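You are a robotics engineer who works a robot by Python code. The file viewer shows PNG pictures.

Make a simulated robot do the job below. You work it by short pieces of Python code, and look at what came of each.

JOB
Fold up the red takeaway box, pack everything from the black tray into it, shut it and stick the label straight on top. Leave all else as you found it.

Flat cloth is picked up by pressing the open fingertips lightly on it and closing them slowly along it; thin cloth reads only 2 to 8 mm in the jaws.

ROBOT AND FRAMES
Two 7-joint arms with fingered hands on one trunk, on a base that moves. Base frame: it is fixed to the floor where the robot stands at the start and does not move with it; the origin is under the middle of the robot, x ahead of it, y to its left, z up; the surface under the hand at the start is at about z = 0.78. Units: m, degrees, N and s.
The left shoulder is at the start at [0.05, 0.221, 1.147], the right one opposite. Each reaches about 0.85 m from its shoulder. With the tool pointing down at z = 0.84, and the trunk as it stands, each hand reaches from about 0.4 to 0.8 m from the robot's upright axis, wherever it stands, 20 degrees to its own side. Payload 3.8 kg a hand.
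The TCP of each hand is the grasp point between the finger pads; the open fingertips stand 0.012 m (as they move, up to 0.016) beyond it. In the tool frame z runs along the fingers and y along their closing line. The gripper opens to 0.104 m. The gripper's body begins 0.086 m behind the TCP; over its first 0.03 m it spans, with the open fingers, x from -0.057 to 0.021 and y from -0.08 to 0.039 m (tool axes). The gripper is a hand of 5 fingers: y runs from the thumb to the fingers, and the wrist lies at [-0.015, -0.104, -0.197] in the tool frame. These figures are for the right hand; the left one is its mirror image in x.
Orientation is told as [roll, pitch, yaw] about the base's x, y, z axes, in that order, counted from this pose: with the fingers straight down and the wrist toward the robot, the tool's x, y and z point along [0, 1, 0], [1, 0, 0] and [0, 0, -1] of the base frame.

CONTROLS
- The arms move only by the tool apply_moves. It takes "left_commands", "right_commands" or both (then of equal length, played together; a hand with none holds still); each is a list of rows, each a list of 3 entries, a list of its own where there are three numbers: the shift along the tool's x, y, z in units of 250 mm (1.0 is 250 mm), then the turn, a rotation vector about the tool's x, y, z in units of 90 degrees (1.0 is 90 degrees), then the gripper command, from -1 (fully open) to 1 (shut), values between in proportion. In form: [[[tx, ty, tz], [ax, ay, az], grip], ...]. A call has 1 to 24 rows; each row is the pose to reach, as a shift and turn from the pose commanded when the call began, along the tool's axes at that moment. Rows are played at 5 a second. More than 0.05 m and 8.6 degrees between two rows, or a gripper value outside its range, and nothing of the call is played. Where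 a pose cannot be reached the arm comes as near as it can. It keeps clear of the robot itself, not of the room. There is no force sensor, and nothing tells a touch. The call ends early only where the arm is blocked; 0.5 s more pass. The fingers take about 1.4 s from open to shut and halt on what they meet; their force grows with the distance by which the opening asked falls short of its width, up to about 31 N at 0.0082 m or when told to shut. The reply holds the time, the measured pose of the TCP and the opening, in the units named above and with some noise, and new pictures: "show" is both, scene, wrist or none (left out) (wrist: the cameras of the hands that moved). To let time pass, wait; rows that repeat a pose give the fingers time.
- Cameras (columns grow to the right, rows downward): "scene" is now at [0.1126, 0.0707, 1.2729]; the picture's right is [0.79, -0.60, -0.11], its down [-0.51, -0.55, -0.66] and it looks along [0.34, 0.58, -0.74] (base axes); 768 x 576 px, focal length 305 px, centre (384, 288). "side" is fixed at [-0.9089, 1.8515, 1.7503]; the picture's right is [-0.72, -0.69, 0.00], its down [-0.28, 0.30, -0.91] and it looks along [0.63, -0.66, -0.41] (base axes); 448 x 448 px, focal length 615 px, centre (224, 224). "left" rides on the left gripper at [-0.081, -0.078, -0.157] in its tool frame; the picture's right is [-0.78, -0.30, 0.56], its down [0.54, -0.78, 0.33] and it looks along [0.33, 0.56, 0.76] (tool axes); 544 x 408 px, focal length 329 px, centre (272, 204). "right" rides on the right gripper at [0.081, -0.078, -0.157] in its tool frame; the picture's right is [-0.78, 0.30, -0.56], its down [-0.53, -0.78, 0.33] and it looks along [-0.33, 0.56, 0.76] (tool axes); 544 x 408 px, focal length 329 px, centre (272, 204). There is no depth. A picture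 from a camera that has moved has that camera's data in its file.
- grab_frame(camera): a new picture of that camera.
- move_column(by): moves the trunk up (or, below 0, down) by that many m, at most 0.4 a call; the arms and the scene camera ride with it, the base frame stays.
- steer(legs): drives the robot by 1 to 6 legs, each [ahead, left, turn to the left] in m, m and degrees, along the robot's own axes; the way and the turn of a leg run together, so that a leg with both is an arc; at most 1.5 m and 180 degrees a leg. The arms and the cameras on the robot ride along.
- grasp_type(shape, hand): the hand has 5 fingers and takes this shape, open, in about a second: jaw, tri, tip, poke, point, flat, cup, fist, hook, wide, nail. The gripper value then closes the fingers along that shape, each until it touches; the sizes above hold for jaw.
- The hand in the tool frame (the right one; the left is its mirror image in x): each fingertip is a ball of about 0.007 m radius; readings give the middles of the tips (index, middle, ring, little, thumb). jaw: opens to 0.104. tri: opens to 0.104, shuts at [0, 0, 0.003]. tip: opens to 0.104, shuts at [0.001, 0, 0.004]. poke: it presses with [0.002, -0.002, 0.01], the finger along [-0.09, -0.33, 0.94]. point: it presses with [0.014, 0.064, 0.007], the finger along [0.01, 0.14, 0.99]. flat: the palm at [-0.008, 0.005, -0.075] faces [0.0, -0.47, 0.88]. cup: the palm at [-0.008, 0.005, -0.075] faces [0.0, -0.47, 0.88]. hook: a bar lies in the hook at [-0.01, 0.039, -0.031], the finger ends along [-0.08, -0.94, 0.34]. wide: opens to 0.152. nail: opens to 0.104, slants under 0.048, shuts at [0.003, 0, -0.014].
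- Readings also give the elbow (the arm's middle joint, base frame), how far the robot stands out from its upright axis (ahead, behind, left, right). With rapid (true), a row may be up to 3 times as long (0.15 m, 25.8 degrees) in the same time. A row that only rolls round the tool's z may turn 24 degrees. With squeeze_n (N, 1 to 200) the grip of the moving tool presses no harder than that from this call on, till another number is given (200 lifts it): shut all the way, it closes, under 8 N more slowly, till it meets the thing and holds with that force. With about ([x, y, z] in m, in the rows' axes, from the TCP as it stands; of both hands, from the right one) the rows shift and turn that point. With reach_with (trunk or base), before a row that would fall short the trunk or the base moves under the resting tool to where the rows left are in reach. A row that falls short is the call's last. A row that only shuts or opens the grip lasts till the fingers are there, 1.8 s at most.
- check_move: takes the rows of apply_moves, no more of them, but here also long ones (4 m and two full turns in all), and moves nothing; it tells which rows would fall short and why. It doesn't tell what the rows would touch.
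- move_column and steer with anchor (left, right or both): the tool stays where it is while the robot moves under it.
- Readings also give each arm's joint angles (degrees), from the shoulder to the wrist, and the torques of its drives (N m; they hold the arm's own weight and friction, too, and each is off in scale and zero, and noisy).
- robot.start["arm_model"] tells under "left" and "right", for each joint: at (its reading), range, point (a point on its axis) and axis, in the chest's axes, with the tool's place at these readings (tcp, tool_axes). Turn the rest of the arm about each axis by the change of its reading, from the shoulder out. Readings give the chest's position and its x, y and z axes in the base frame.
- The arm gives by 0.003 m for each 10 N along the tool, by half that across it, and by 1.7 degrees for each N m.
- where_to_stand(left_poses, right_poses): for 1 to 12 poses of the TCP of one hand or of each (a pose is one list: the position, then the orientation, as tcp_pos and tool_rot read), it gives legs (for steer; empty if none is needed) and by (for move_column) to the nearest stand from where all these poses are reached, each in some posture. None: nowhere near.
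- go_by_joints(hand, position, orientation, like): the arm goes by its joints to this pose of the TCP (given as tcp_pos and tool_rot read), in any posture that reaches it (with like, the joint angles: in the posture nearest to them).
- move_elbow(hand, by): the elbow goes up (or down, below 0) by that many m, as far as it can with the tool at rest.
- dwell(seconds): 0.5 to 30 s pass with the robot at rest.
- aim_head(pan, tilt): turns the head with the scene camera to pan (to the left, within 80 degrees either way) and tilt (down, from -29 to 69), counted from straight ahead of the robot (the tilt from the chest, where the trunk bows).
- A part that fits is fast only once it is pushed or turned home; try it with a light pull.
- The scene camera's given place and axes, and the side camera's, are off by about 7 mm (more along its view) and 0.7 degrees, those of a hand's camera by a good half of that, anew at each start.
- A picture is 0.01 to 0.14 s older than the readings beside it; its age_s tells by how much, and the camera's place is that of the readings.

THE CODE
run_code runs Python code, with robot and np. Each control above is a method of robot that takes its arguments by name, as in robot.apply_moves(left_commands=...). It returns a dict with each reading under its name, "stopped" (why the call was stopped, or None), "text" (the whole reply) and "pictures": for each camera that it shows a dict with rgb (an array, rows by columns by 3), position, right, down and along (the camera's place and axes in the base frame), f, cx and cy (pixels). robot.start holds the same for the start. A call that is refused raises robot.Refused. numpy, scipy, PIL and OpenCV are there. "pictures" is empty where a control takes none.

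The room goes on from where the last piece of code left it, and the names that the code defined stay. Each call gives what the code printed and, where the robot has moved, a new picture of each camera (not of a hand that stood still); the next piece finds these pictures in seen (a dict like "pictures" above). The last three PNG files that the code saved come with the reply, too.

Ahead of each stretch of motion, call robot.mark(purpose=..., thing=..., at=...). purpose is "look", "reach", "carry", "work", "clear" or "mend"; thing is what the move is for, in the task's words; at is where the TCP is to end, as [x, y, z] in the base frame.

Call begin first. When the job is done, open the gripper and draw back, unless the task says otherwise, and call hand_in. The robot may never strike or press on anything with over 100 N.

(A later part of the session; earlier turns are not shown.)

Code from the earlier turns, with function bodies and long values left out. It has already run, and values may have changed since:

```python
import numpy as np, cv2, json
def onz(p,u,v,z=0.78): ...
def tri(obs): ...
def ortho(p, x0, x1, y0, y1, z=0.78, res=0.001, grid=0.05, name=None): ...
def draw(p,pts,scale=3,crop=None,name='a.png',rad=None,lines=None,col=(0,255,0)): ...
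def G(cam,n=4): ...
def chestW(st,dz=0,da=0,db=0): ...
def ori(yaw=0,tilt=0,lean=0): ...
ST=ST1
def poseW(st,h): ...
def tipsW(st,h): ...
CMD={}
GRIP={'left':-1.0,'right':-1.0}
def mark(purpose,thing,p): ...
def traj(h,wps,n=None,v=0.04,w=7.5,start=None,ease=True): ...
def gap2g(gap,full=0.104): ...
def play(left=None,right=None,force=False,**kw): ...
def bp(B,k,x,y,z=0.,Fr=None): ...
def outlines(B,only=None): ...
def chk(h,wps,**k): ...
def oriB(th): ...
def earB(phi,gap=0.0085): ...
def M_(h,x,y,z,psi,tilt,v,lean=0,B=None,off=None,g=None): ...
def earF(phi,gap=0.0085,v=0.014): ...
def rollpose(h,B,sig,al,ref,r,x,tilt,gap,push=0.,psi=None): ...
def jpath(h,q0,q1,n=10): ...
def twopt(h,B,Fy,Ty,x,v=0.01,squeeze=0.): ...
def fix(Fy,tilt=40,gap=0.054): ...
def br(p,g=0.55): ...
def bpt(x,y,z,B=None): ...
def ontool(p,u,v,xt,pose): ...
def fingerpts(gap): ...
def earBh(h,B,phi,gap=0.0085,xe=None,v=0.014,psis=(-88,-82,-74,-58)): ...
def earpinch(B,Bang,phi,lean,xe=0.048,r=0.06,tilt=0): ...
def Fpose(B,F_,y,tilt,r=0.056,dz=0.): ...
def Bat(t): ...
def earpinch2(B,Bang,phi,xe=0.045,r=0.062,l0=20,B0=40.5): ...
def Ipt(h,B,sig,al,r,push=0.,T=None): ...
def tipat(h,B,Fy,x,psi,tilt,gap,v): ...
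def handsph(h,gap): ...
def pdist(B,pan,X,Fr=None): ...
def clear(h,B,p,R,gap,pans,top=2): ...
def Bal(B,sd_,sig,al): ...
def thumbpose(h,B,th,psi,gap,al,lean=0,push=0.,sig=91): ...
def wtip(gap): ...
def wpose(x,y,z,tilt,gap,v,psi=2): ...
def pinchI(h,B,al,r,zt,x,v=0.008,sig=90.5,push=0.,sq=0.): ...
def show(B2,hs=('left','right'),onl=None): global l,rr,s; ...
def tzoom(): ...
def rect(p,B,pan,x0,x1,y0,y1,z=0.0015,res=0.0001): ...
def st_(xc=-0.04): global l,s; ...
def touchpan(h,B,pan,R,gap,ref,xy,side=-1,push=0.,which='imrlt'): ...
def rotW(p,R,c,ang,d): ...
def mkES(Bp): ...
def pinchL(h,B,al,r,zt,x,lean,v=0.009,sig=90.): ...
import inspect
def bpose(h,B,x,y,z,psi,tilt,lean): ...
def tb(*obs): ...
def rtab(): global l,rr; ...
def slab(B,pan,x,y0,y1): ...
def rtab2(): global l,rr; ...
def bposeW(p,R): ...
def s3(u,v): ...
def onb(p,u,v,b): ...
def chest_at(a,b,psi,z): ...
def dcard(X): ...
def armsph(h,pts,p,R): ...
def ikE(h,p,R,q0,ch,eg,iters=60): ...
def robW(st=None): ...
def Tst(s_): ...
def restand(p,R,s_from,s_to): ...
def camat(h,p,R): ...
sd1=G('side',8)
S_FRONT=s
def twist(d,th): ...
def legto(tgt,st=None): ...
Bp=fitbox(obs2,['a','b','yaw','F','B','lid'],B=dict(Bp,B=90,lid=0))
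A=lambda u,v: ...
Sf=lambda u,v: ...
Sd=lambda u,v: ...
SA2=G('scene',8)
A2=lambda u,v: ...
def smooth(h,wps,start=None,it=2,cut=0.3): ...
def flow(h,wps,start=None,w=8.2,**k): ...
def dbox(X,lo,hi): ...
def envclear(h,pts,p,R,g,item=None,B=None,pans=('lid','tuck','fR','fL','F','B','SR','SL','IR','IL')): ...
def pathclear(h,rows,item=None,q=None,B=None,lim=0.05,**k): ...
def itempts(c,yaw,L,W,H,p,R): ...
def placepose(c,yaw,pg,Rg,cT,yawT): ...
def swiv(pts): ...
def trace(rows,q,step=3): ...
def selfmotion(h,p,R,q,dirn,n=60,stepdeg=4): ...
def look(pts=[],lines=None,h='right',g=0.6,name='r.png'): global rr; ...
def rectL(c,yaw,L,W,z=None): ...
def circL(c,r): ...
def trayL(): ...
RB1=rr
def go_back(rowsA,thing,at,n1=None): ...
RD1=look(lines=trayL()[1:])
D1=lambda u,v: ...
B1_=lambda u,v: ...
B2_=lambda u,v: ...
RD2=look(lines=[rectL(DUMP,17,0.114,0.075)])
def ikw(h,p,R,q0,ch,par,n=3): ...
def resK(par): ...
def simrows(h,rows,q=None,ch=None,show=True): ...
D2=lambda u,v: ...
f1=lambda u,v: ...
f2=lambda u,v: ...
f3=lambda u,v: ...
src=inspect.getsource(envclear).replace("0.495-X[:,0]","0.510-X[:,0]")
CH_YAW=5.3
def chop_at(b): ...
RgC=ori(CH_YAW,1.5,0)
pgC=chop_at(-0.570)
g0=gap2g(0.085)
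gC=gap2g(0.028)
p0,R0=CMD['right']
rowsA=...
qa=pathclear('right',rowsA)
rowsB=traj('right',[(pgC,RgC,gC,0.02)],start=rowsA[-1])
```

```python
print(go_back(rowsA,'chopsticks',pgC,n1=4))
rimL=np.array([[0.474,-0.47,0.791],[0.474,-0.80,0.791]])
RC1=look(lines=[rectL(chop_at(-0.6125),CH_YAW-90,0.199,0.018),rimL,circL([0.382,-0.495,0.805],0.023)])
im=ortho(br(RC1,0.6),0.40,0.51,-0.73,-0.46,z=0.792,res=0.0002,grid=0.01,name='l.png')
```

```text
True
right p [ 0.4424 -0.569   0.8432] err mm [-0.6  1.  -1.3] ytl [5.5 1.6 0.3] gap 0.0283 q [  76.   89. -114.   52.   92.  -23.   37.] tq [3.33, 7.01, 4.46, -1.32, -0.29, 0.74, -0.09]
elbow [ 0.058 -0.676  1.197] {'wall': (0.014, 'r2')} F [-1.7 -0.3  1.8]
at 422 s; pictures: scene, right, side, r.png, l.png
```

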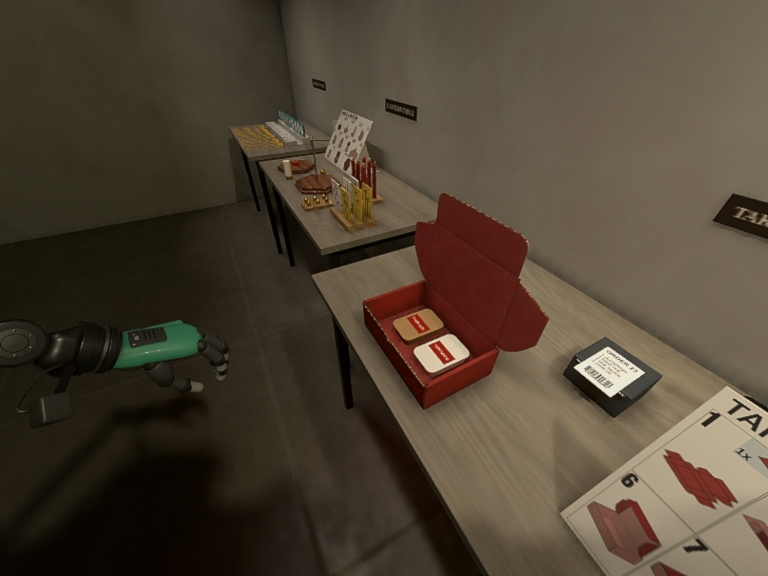

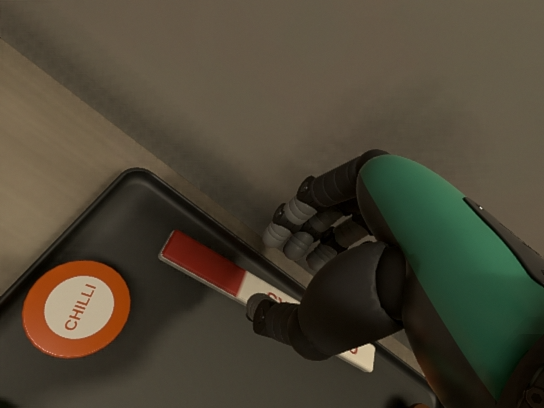

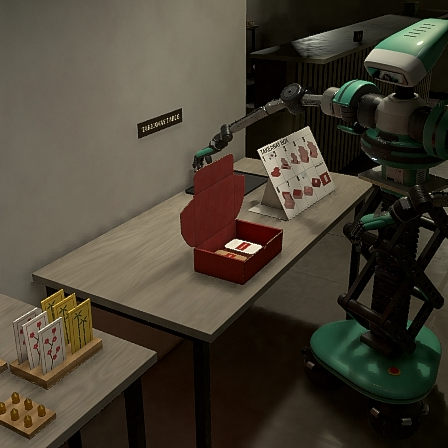

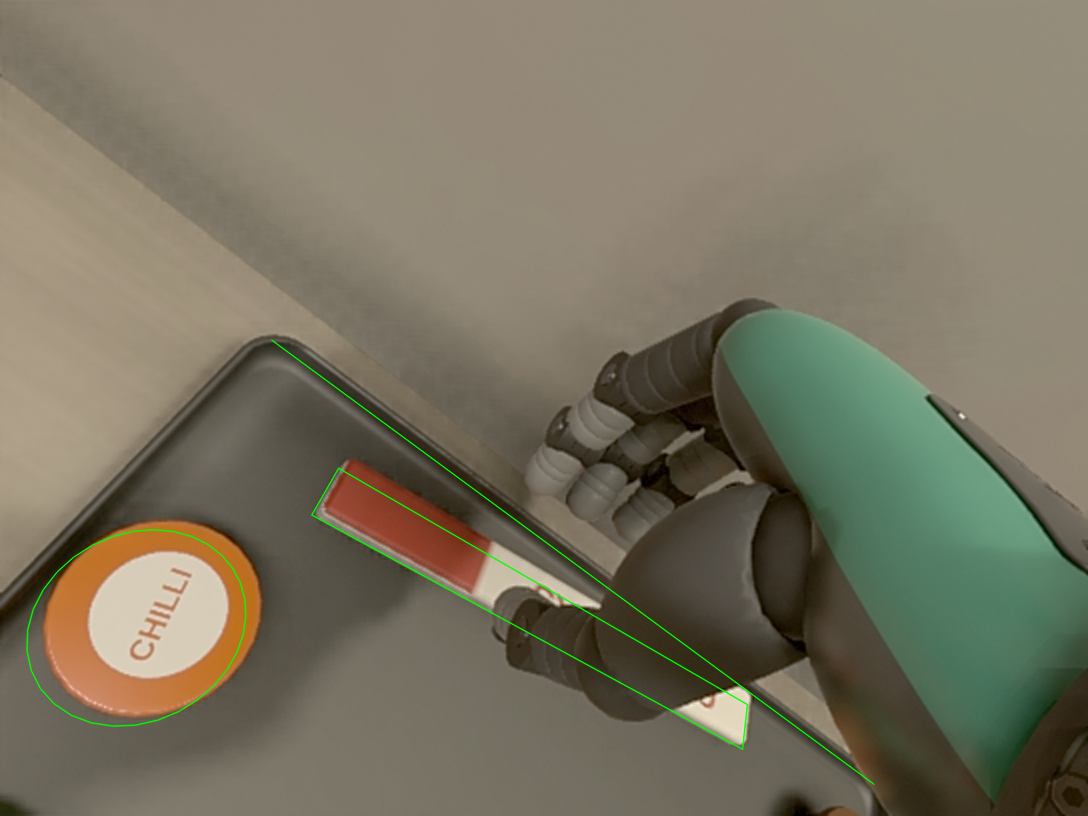

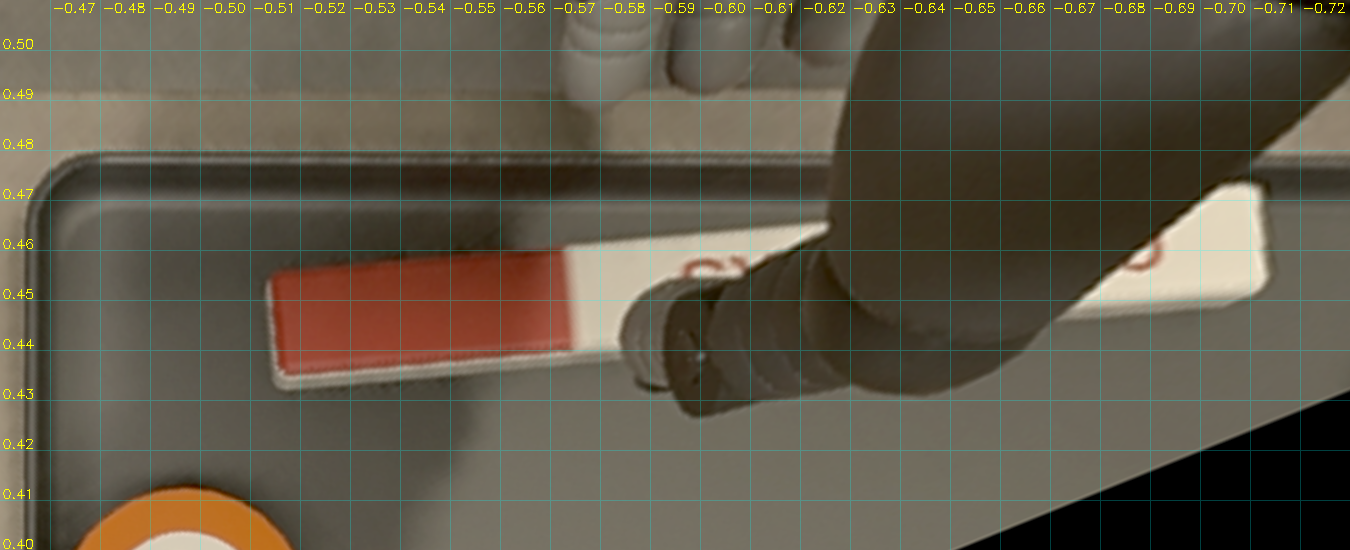

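```python
T=tipsW(ST,'right'); print(np.array(T).round(4))
L=[]
for t in T:
    d=t-RC1['position']; d/=np.linalg.norm(d); e1=np.cross(d,[0,0,1]); e1/=np.linalg.norm(e1); e2=np.cross(d,e1)
    L.append(np.array([t+0.007*(np.cos(a_)*e1+np.sin(a_)*e2) for a_ in np.linspace(0,2*np.pi,25)]))
draw(br(RC1,0.6),list(T),8,(230,180,370,340),'r.png',lines=L)
C1=lambda u,v:(RC1,u/2,v/2)
print(tri([C1(159,614),B1_(469,299)]),tri([C1(159,614),A2(431,370)]),tri([C1(159,614),A(361,299)]))
print(tri([C1(350,461),B1_(569,335)]),tri([C1(350,461),A(490,177)]))
```

```text
[[ 0.4629 -0.5615  0.8401]
 [ 0.4649 -0.578   0.8395]
 [ 0.4668 -0.5947  0.8436]
 [ 0.4699 -0.6082  0.8562]
 [ 0.4211 -0.571   0.8393]]
(array([ 0.3846, -0.4949,  0.8031]), [array([-3.5, -0.1]), array([1.1, 1.4])]) (array([ 0.3855, -0.4945,  0.7953]), [array([-4.6, -0.3]), array([1.6, 0.1])]) (array([ 0.3863, -0.4958,  0.7961]), [array([-1.1, -0.5]), array([0.4, 0.1])])
(array([ 0.4533, -0.513 ,  0.7921]), [array([-2.3, -0.1]), array([1.1, 0.9])]) (array([ 0.4561, -0.5138,  0.7865]), [array([-1.7, -0.2]), array([0.7, 0. ])])
at 422 s; pictures: r.png
```

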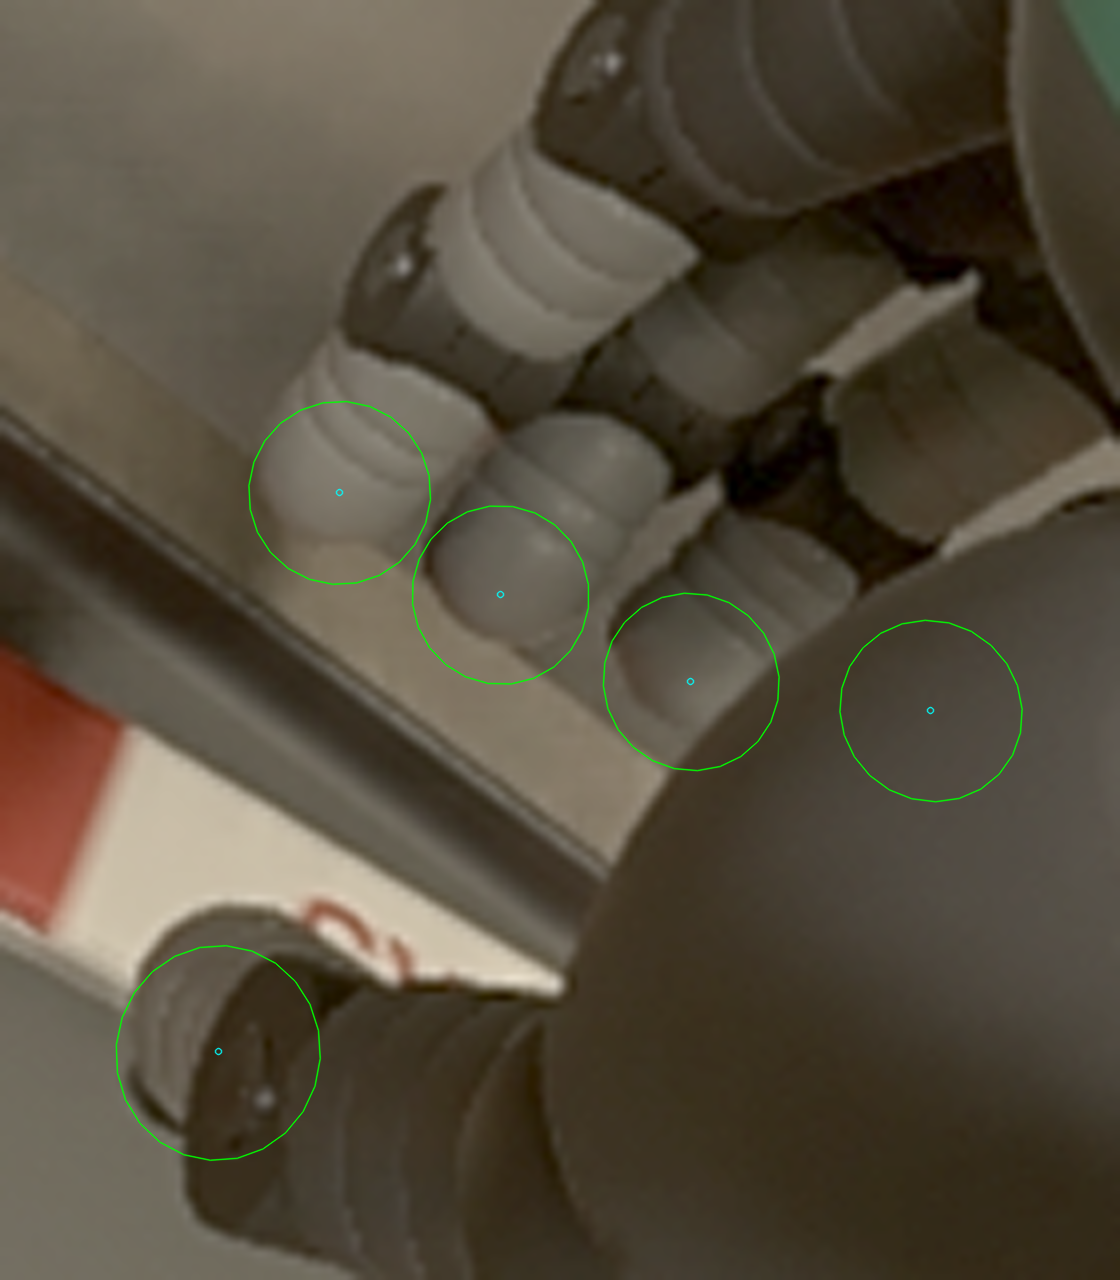

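```python
RgC=ori(3.0,0.5,0); pgC=np.array([0.4415,-0.556,0.7955])
rowsB=traj('right',[(pgC+[0,0,0.025],RgC,gC,0.018),(pgC,RgC,gC,0.008)]); pathclear('right',rowsB)
print(play(right=rowsB,squeeze_n=10)); RC2=look(); print(np.array(tipsW(ST,'right')).round(4))
draw(br(RC2,0.6),[],5,(150,120,390,340),'l.png')
```

```text
right 6 rows worst [0. 0.] margin 30 q [  68.   80. -117.   43.  103.  -19.   38.] elbow [ 0.07 -0.64  1.17]
   wrist 0.58..0.60 max dq 3 {'wall': (0.014, 'r2', 0)}
True
right p [ 0.4425 -0.5555  0.7963] err mm [1.  0.5 0.8] ytl [3.1 0.9 0.3] gap 0.0275 q [  66.   79. -115.   42.  105.  -18.   36.] tq [3.82, 9.39, 1.75, -1.15, -0.14, 0.32, -0.1]
elbow [ 0.064 -0.635  1.167] {'card': (0.055, 'arm7'), 'wall': (0.015, 'r2')} F [-0.4 -0.   4.2]
[[ 0.4632 -0.5488  0.793 ]
 [ 0.462  -0.5655  0.7935]
 [ 0.4657 -0.5821  0.7964]
 [ 0.4684 -0.5958  0.8091]
 [ 0.4211 -0.5566  0.7927]]
at 423 s; pictures: scene, right, side, r.png, l.png
```

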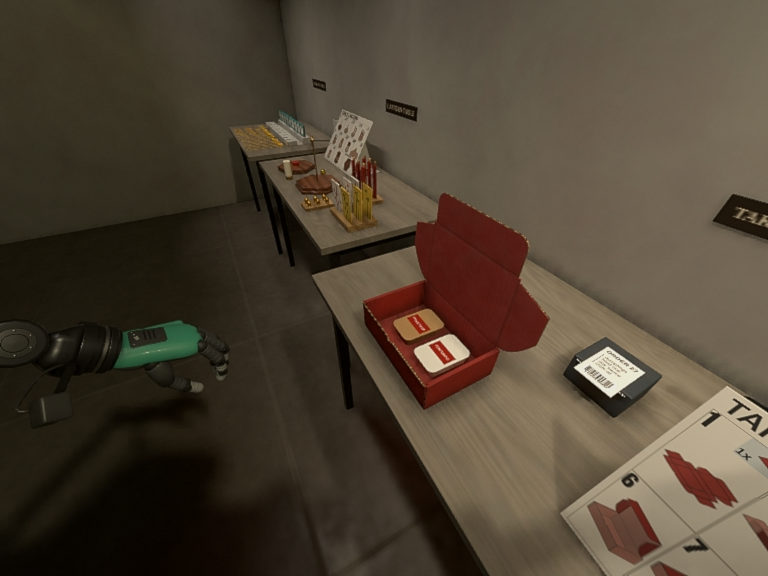

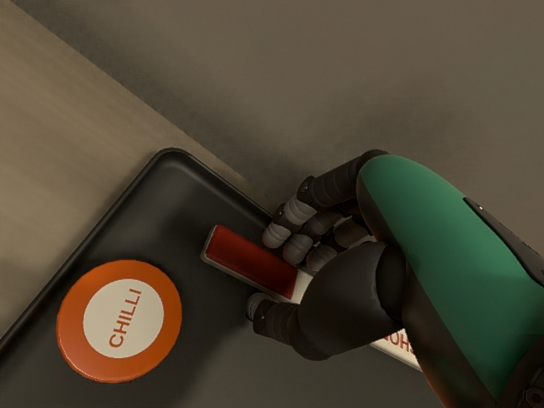

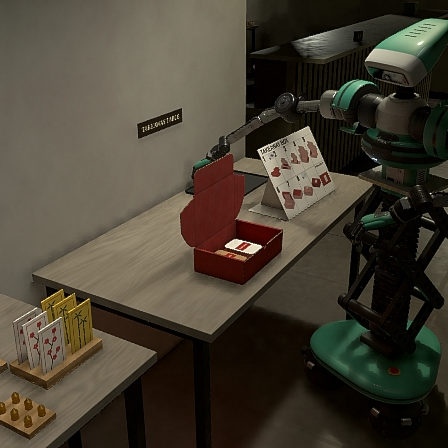

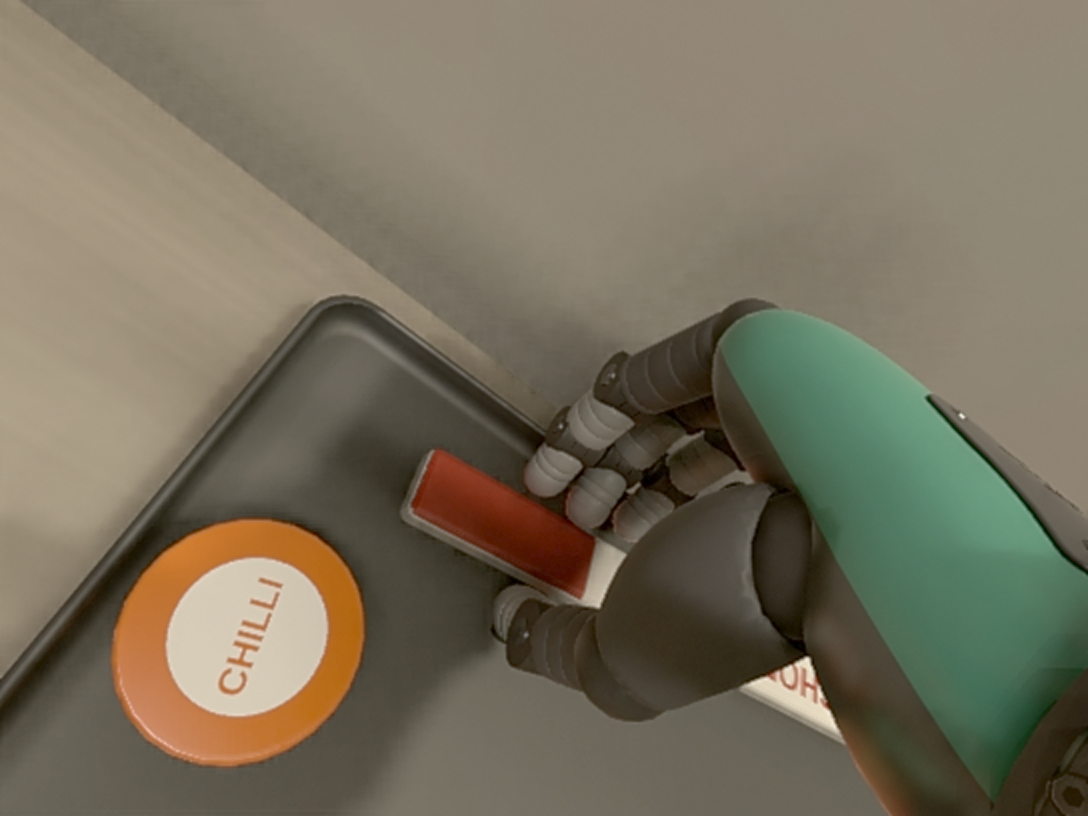

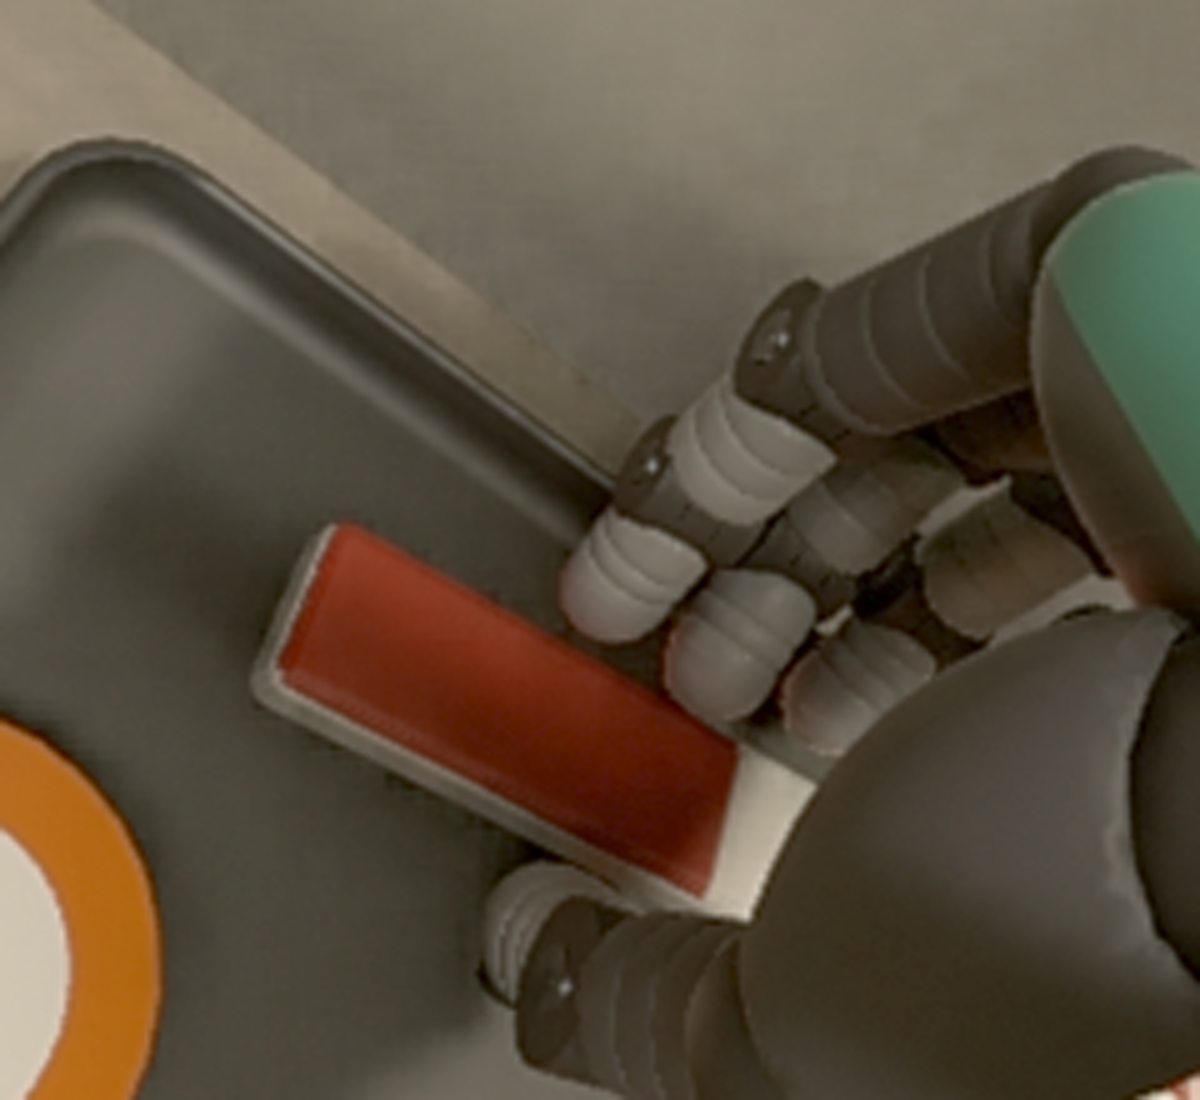

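```python
pgC2=np.array([0.4375,-0.556,0.7930]); RgC2=ori(3.5,0,0)
rowsC=[(pgC*0.5+pgC2*0.5,RgC2,gap2g(0.026)),(pgC2,RgC2,gap2g(0.021)),(pgC2,RgC2,gap2g(0.008))]
print(play(right=rowsC,squeeze_n=10)); RC3=look(); print(np.array(tipsW(ST,'right')).round(4))
draw(br(RC3,0.6),[],5,(150,120,390,340),'l.png')
```

```text
True
right p [ 0.4389 -0.5563  0.7964] err mm [ 1.4 -0.3  3.4] ytl [3.6 0.3 0.3] gap 0.0214 q [  67.   80. -115.   43.  104.  -19.   36.] tq [3.16, 8.17, 2.6, -0.41, 0.05, 0.23, -0.18]
elbow [ 0.067 -0.635  1.17 ] {'card': (0.057, 'arm7'), 'wall': (0.021, 'r2')} F [ 1.6 -1.   3.7]
[[ 0.4541 -0.549   0.7931]
 [ 0.4556 -0.566   0.7924]
 [ 0.4566 -0.5833  0.7954]
 [ 0.4555 -0.5985  0.8078]
 [ 0.4227 -0.5577  0.7941]]
at 424 s; pictures: scene, right, side, r.png, l.png
```

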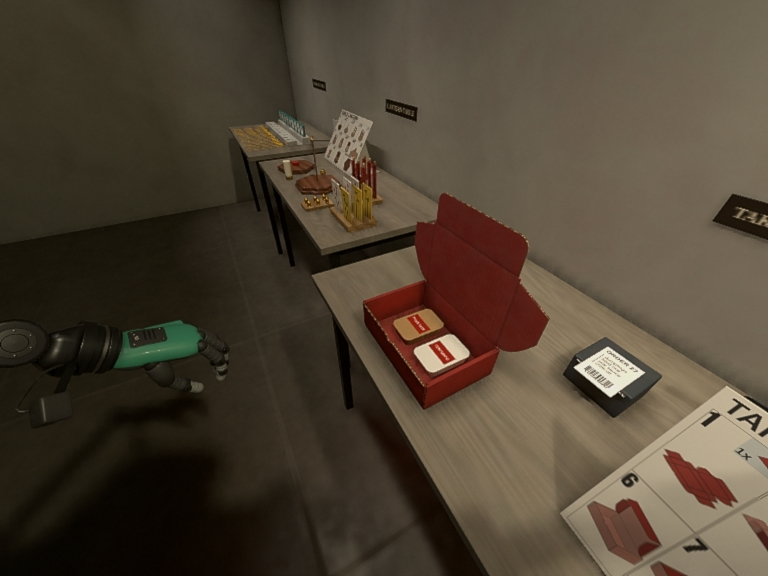

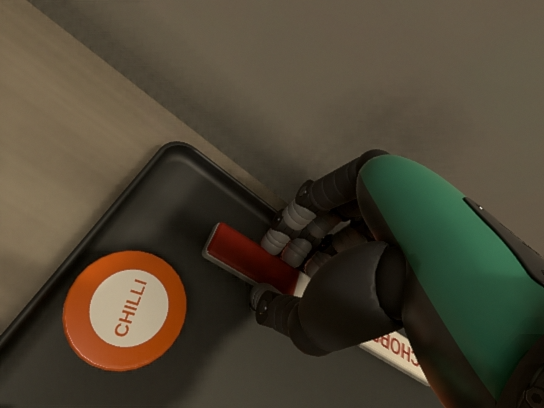

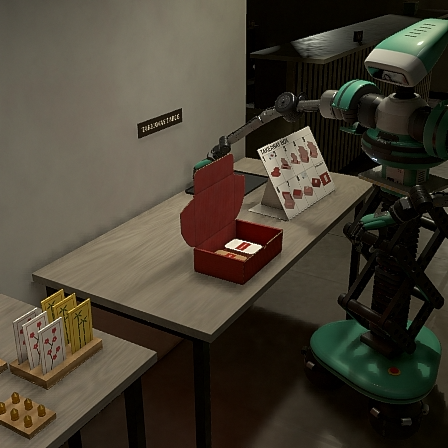

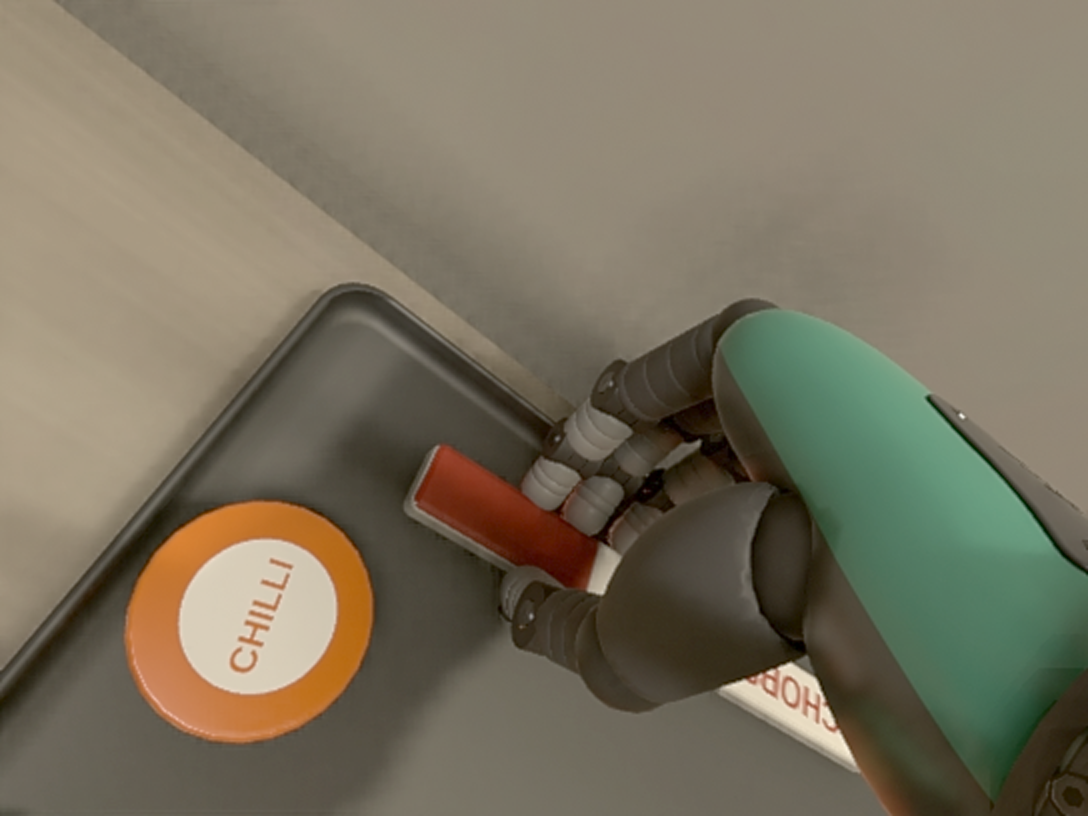

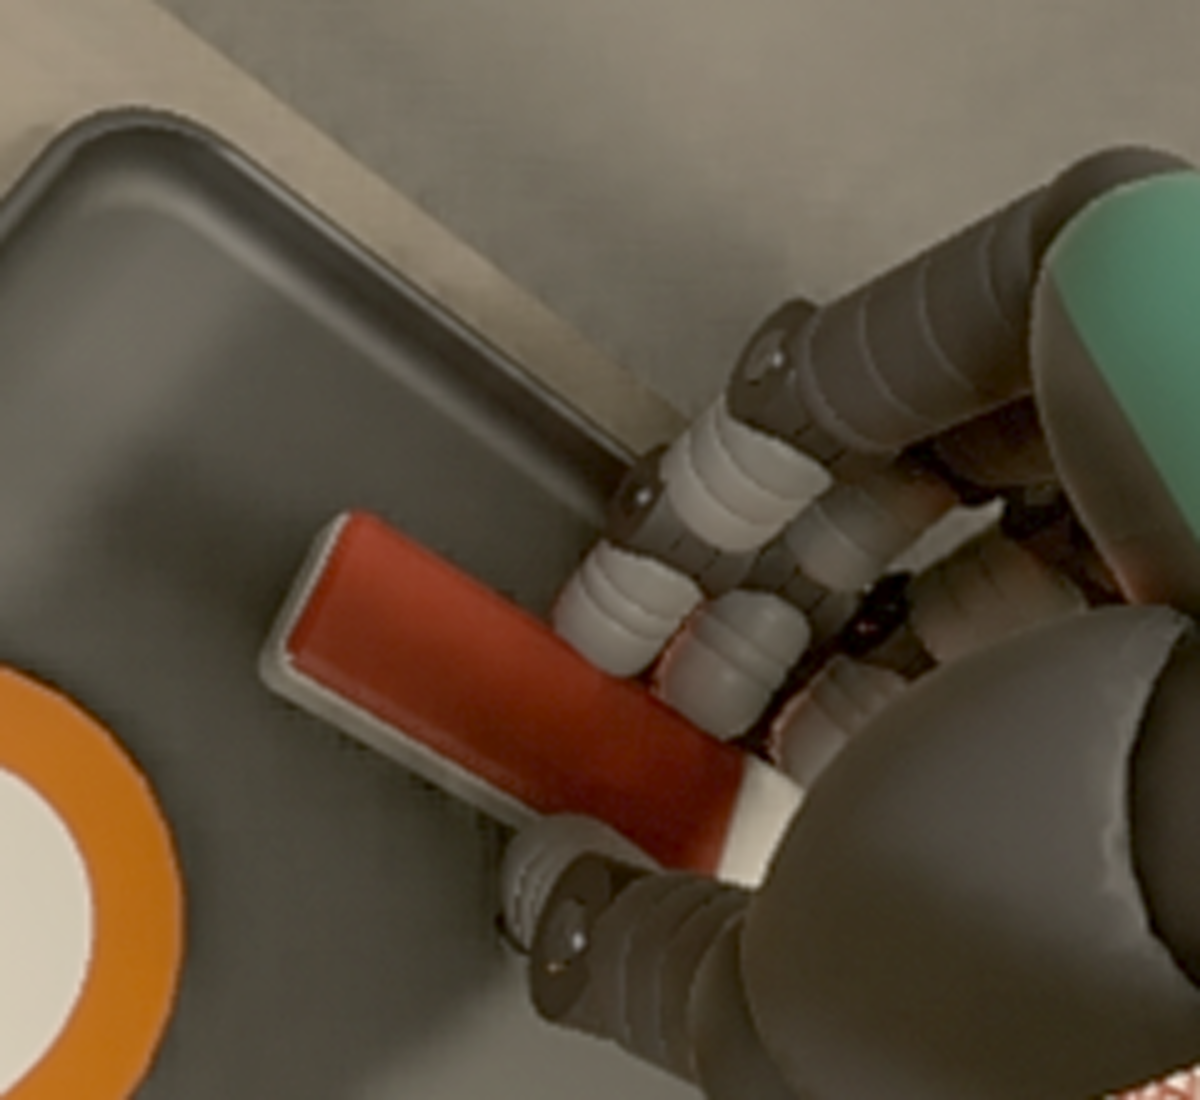

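```python
g_=GRIP['right']; p0,R0=CMD['right']
itC=np.array([[x,y,z] for x in np.linspace(-0.157,0.043,9) for y in(-0.01,0.01) for z in(0.002,0.011)])
RpC=ori(Bp['yaw']+4,0,0); ppC=bp(Bp,'base',-0.033,0.054,0.0014+0.027+0.0105); print(ppC)
rows3a=traj('right',[(p0+[-0.004,0,0.02],R0,g_,0.01),(p0+[-0.012,0,0.07],R0,g_,0.025)])
rows3=flow('right',[((0.34,-0.50,1.0),ori(10,0,0)),((0.17,-0.32,1.135),ori(20,0,0)),((-0.04,-0.24,1.13),ori(22,0,0)),((-0.085,-0.03,1.05),ori(10,0,0)),(ppC+[0,-0.004,0.10],RpC)],start=rows3a[-1])
q3=pathclear('right',rows3a+rows3,itC)
rows4=traj('right',[(ppC+[0,0,0.02],RpC,g_,0.03),(ppC,RpC,g_,0.01)],start=rows3[-1]); rows4+=[(ppC,RpC,gap2g(0.034))]; q4=pathclear('right',rows4,itC,q=q3)
mark('carry','chopsticks',ppC)
print(play(right=rows3a)); look()
```

```text
[-0.083   0.0251  0.8204]
right 29 rows worst [0.003 0.727] margin 2 q [ 84.   5. -90.  47.  47. -92. 106.] elbow [-0.11 -0.32  1.17]
   wrist 0.33..0.60 max dq 12 {'wall': (0.03, 'r2', 0)}
right 7 rows worst [0. 0.] margin 13 q [ 75. -10. -93.  18.  45. -76. 102.] elbow [-0.19 -0.31  1.12]
   wrist 0.60..0.62 max dq 8 {'F': (0.011, 't2', 6), 'SR': (0.031, 'item', 1), 'SL': (0.039, 'item', 6), 'IR': (0.024, 'item', 1), 'IL': (0.032, 'item', 6)}
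True
right p [ 0.4255 -0.5544  0.8606] err mm [-0.   1.6 -2.4] ytl [ 3.6 -0.   0.3] gap 0.0199 q [  79.   94. -108.   61.   78.  -31.   48.] tq [3.14, 5.81, 5.47, -0.81, -0.24, 0.68, -0.19]
elbow [ 0.054 -0.696  1.208] {'wall': (0.035, 'r2')} F [-1.3 -0.7  1.7]
at 427 s; pictures: scene, right, side, r.png
```

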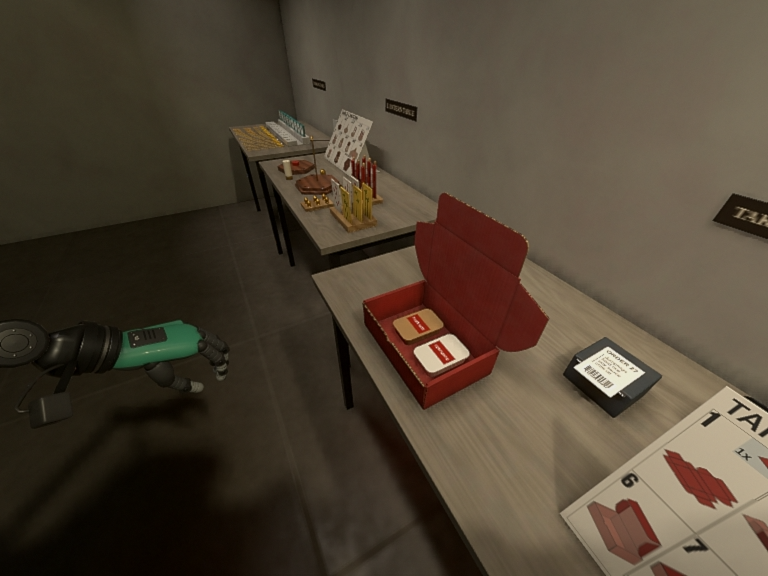

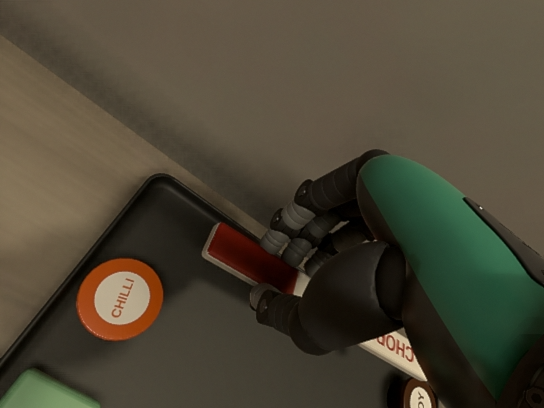

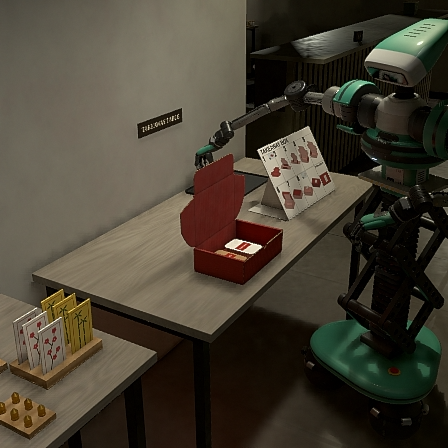

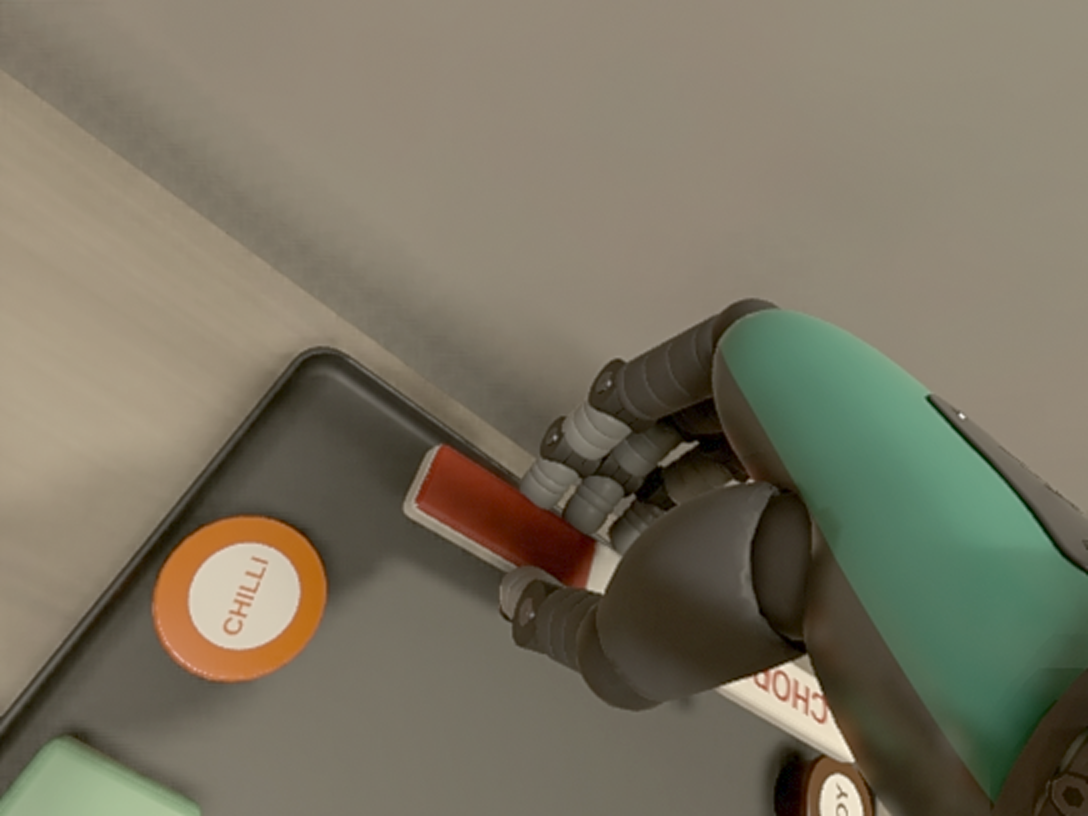

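```python
RpC=ori(Bp['yaw']+5,-4,2); ppC=bp(Bp,'base',-0.033,0.051,0.0014+0.027+0.0125)
rows3=flow('right',[((0.34,-0.50,1.0),ori(15,0,0)),((0.17,-0.32,1.13),ori(35,0,0)),((-0.03,-0.23,1.125),ori(48,0,0)),((-0.085,-0.04,1.03),ori(25,0,0)),(ppC+[0,-0.004,0.10],RpC)])
q3=pathclear('right',rows3,itC); trace(rows3,None,4)
rows4=traj('right',[(ppC+[0,0,0.02],RpC,g_,0.03),(ppC,RpC,g_,0.01)],start=rows3[-1]); rows4+=[(ppC,RpC,gap2g(0.034))]; q4=pathclear('right',rows4,itC,q=q3)
chk('right',(rows3+rows4)[1::2])
```

```text
right 23 rows worst [0. 0.] margin 14 q [ 81.  10. -84.  53.  45. -93. 106.] elbow [-0.09 -0.33  1.16]
   wrist 0.33..0.58 max dq 14 {'tuck': (0.039, 'l2', 16), 'fR': (0.033, 'item', 18), 'IR': (0.046, 'item', 22)}
0 [  81.   98. -105.   68.   73.  -35.   48.] [ 0.04 -0.71  1.21] sw 65 w 0.55
4 [ 87. 111. -87. 100.  66. -57.  46.] [ 0.01 -0.77  1.23] sw 86 w 0.45
8 [ 91. 105. -75. 116.  68. -75.  49.] [ 0.03 -0.74  1.23] sw 95 w 0.38
12 [ 94.  87. -69. 127.  69. -89.  62.] [ 0.06 -0.66  1.23] sw 97 w 0.33
16 [  91.   53.  -76.  117.   56. -100.   85.] [ 0.06 -0.49  1.22] sw 97 w 0.38
20 [ 85.  21. -83.  75.  46. -98. 102.] [-0.04 -0.36  1.18] sw 98 w 0.53
22 [ 81.  10. -84.  53.  45. -93. 106.] [-0.09 -0.33  1.16] sw 100 w 0.58
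right 7 rows worst [0. 0.] margin 24 q [ 74.   1. -87.  35.  42. -80. 105.] elbow [-0.13 -0.32  1.12]
   wrist 0.58..0.61 max dq 5 {'F': (0.014, 't2', 6), 'SR': (0.029, 'item', 1), 'SL': (0.041, 'item', 3), 'IR': (0.022, 'item', 1), 'IL': (0.034, 'item', 3)}
right every row is in reach
at 427 s; pictures: scene, side
```

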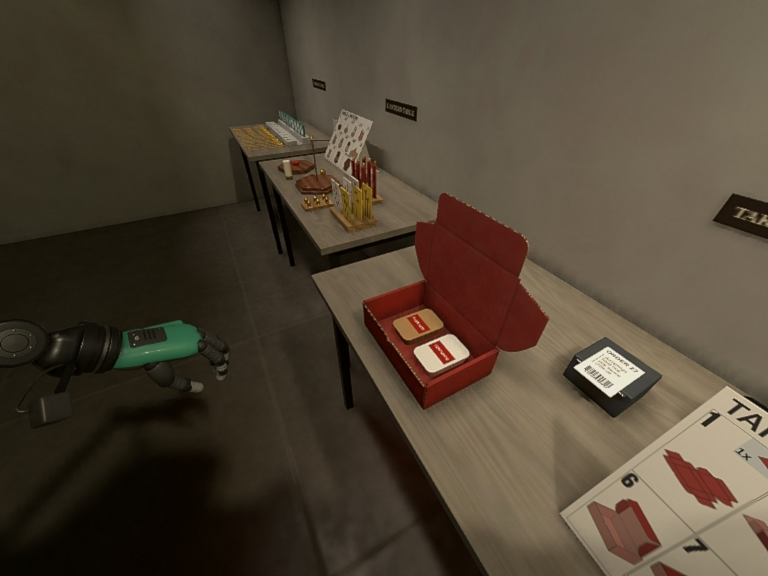

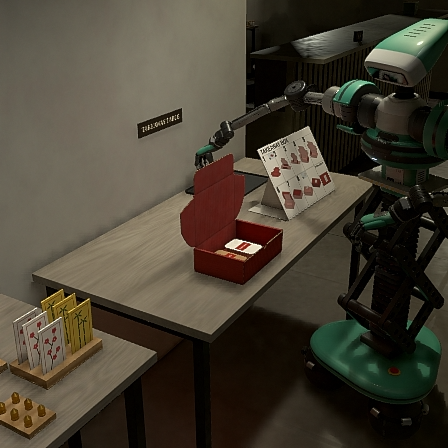

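```python
print(play(right=rows3)); RC4=look(lines=outlines(Bp,['base','F','B','TL','TR'])+[rectL(bp(Bp,'base',0.014,0.049,0.029),0,0.116,0.076),rectL(bp(Bp,'base',0.014,-0.053,0.029),0,0.116,0.076)])
s=G('scene',3); p,R=poseW(ST,'right'); draw(br(s,0.65),[],4,(330,200,560,420),'s.png',lines=[p+np.array([[-0.157,-.01,.004],[-0.157,.01,.004],[.043,.01,.004],[.043,-.01,.004],[-0.157,-.01,.004]])@R.T])
```

```text
True
right p [-0.0856  0.0194  0.9228] err mm [-2.6  1.4  0.4] ytl [ 5.4 -4.1  2.2] gap 0.0194 q [ 81.   9. -84.  52.  46. -92. 106.] tq [15.45, -0.87, 5.43, 3.15, -0.67, 0.1, -0.11]
elbow [-0.088 -0.329  1.159] {} F [ 0.5 -1.3  0.2]
at 432 s; pictures: scene, right, side, r.png, s.png
```

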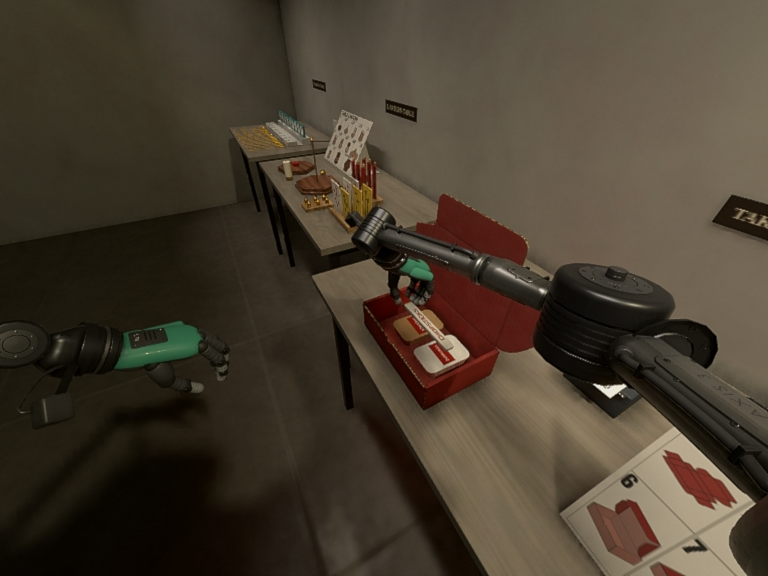

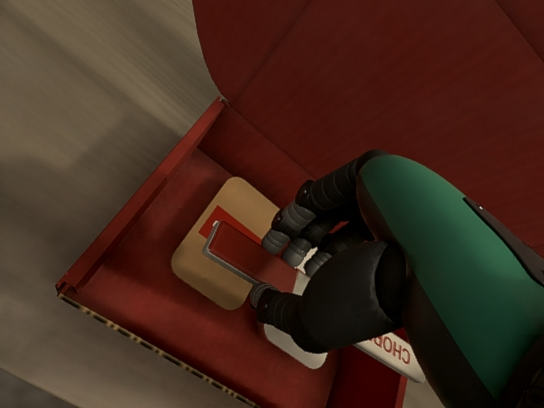

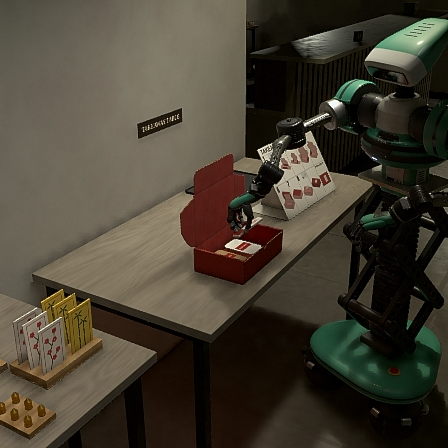

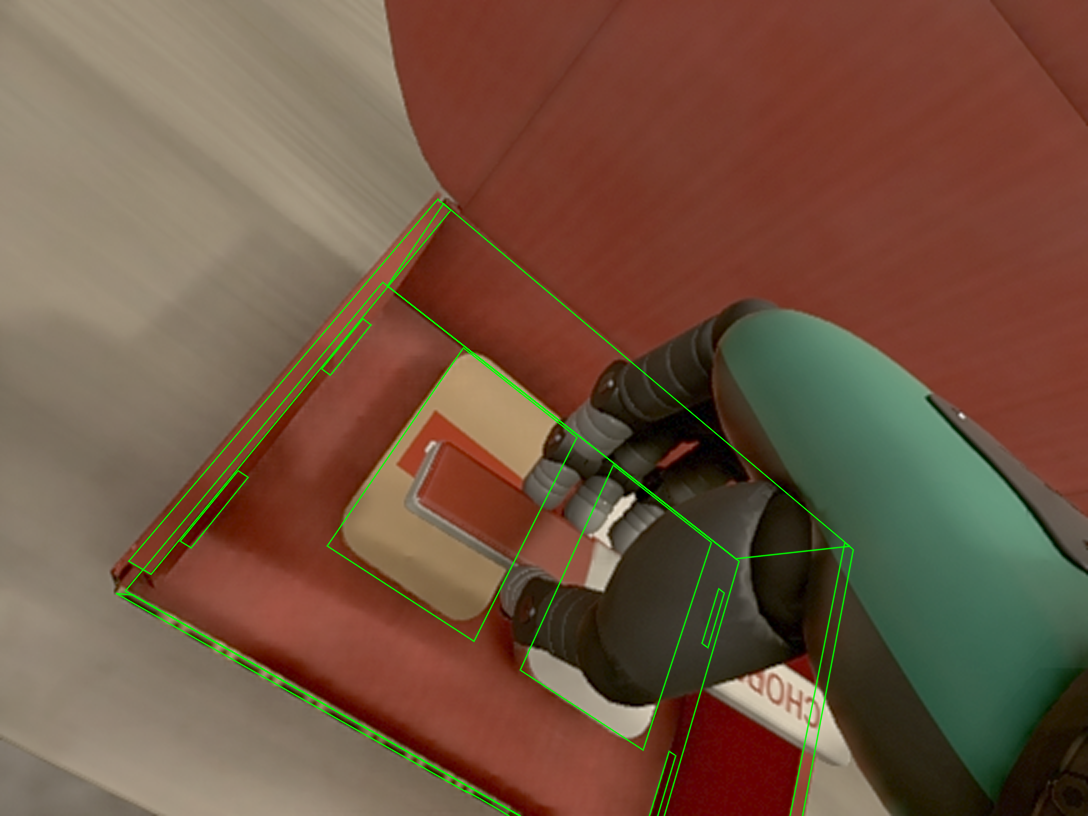

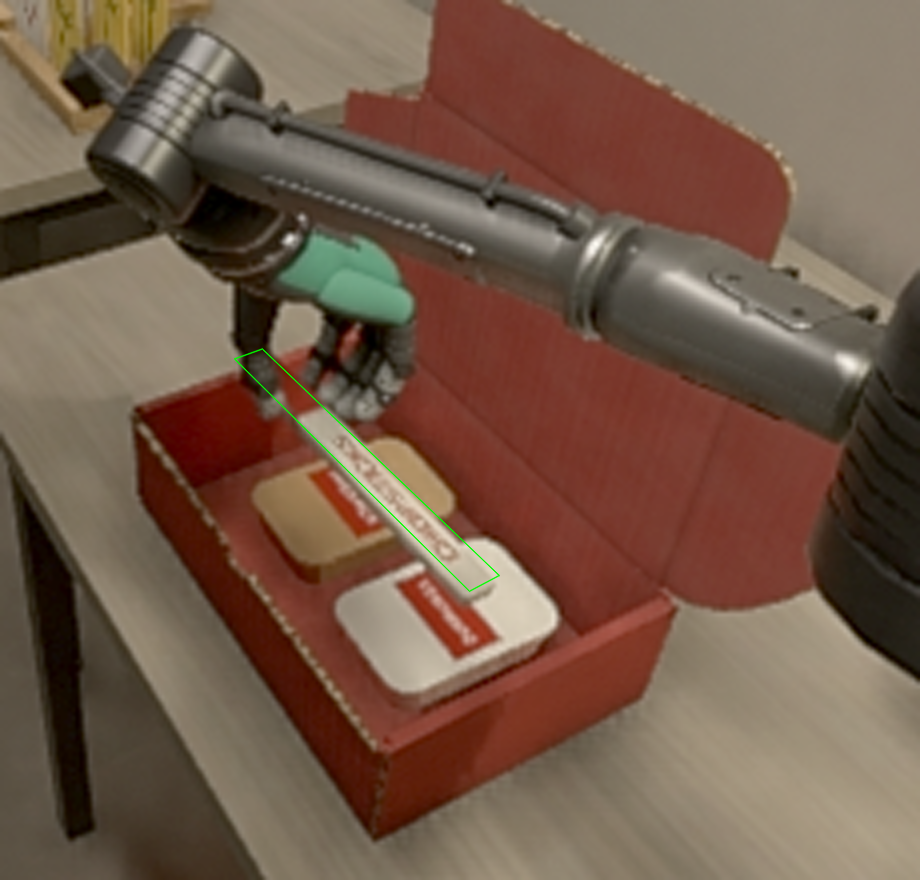

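```python
RpC=ori(Bp['yaw']+3.5,-3,1); ppC=bp(Bp,'base',-0.0285,0.051,0.0014+0.027+0.0115)
rows4=traj('right',[(ppC+[0,0,0.02],RpC,g_,0.03),(ppC,RpC,g_,0.008)]); rows4+=[(ppC,RpC,gap2g(0.032))]; q4=pathclear('right',rows4,itC)
print(play(right=rows4)); look()
s=G('scene',3); draw(br(s,0.65),[],4,(330,200,560,420),'s.png')
```

```text
right 8 rows worst [0. 0.] margin 19 q [ 74.  -4. -88.  26.  43. -78. 104.] elbow [-0.15 -0.32  1.12]
   wrist 0.59..0.62 max dq 7 {'F': (0.018, 't2', 7), 'SR': (0.029, 'item', 1), 'SL': (0.042, 'item', 7), 'IR': (0.022, 'item', 1), 'IL': (0.035, 'item', 7)}
True
right p [-0.081   0.0226  0.8228] err mm [-2.4  0.5  1.4] ytl [ 4.  -2.8  1.3] gap 0.0346 q [ 74.  -3. -88.  29.  43. -79. 104.] tq [12.98, 1.22, 2.08, 1.84, -0.5, -0.04, -0.14]
elbow [-0.15  -0.316  1.124] {'F': (0.015, 't2'), 'IL': (0.057, 'i3')} F [-1.9 -1.2  5.9]
at 435 s; pictures: scene, right, side, r.png, s.png
```

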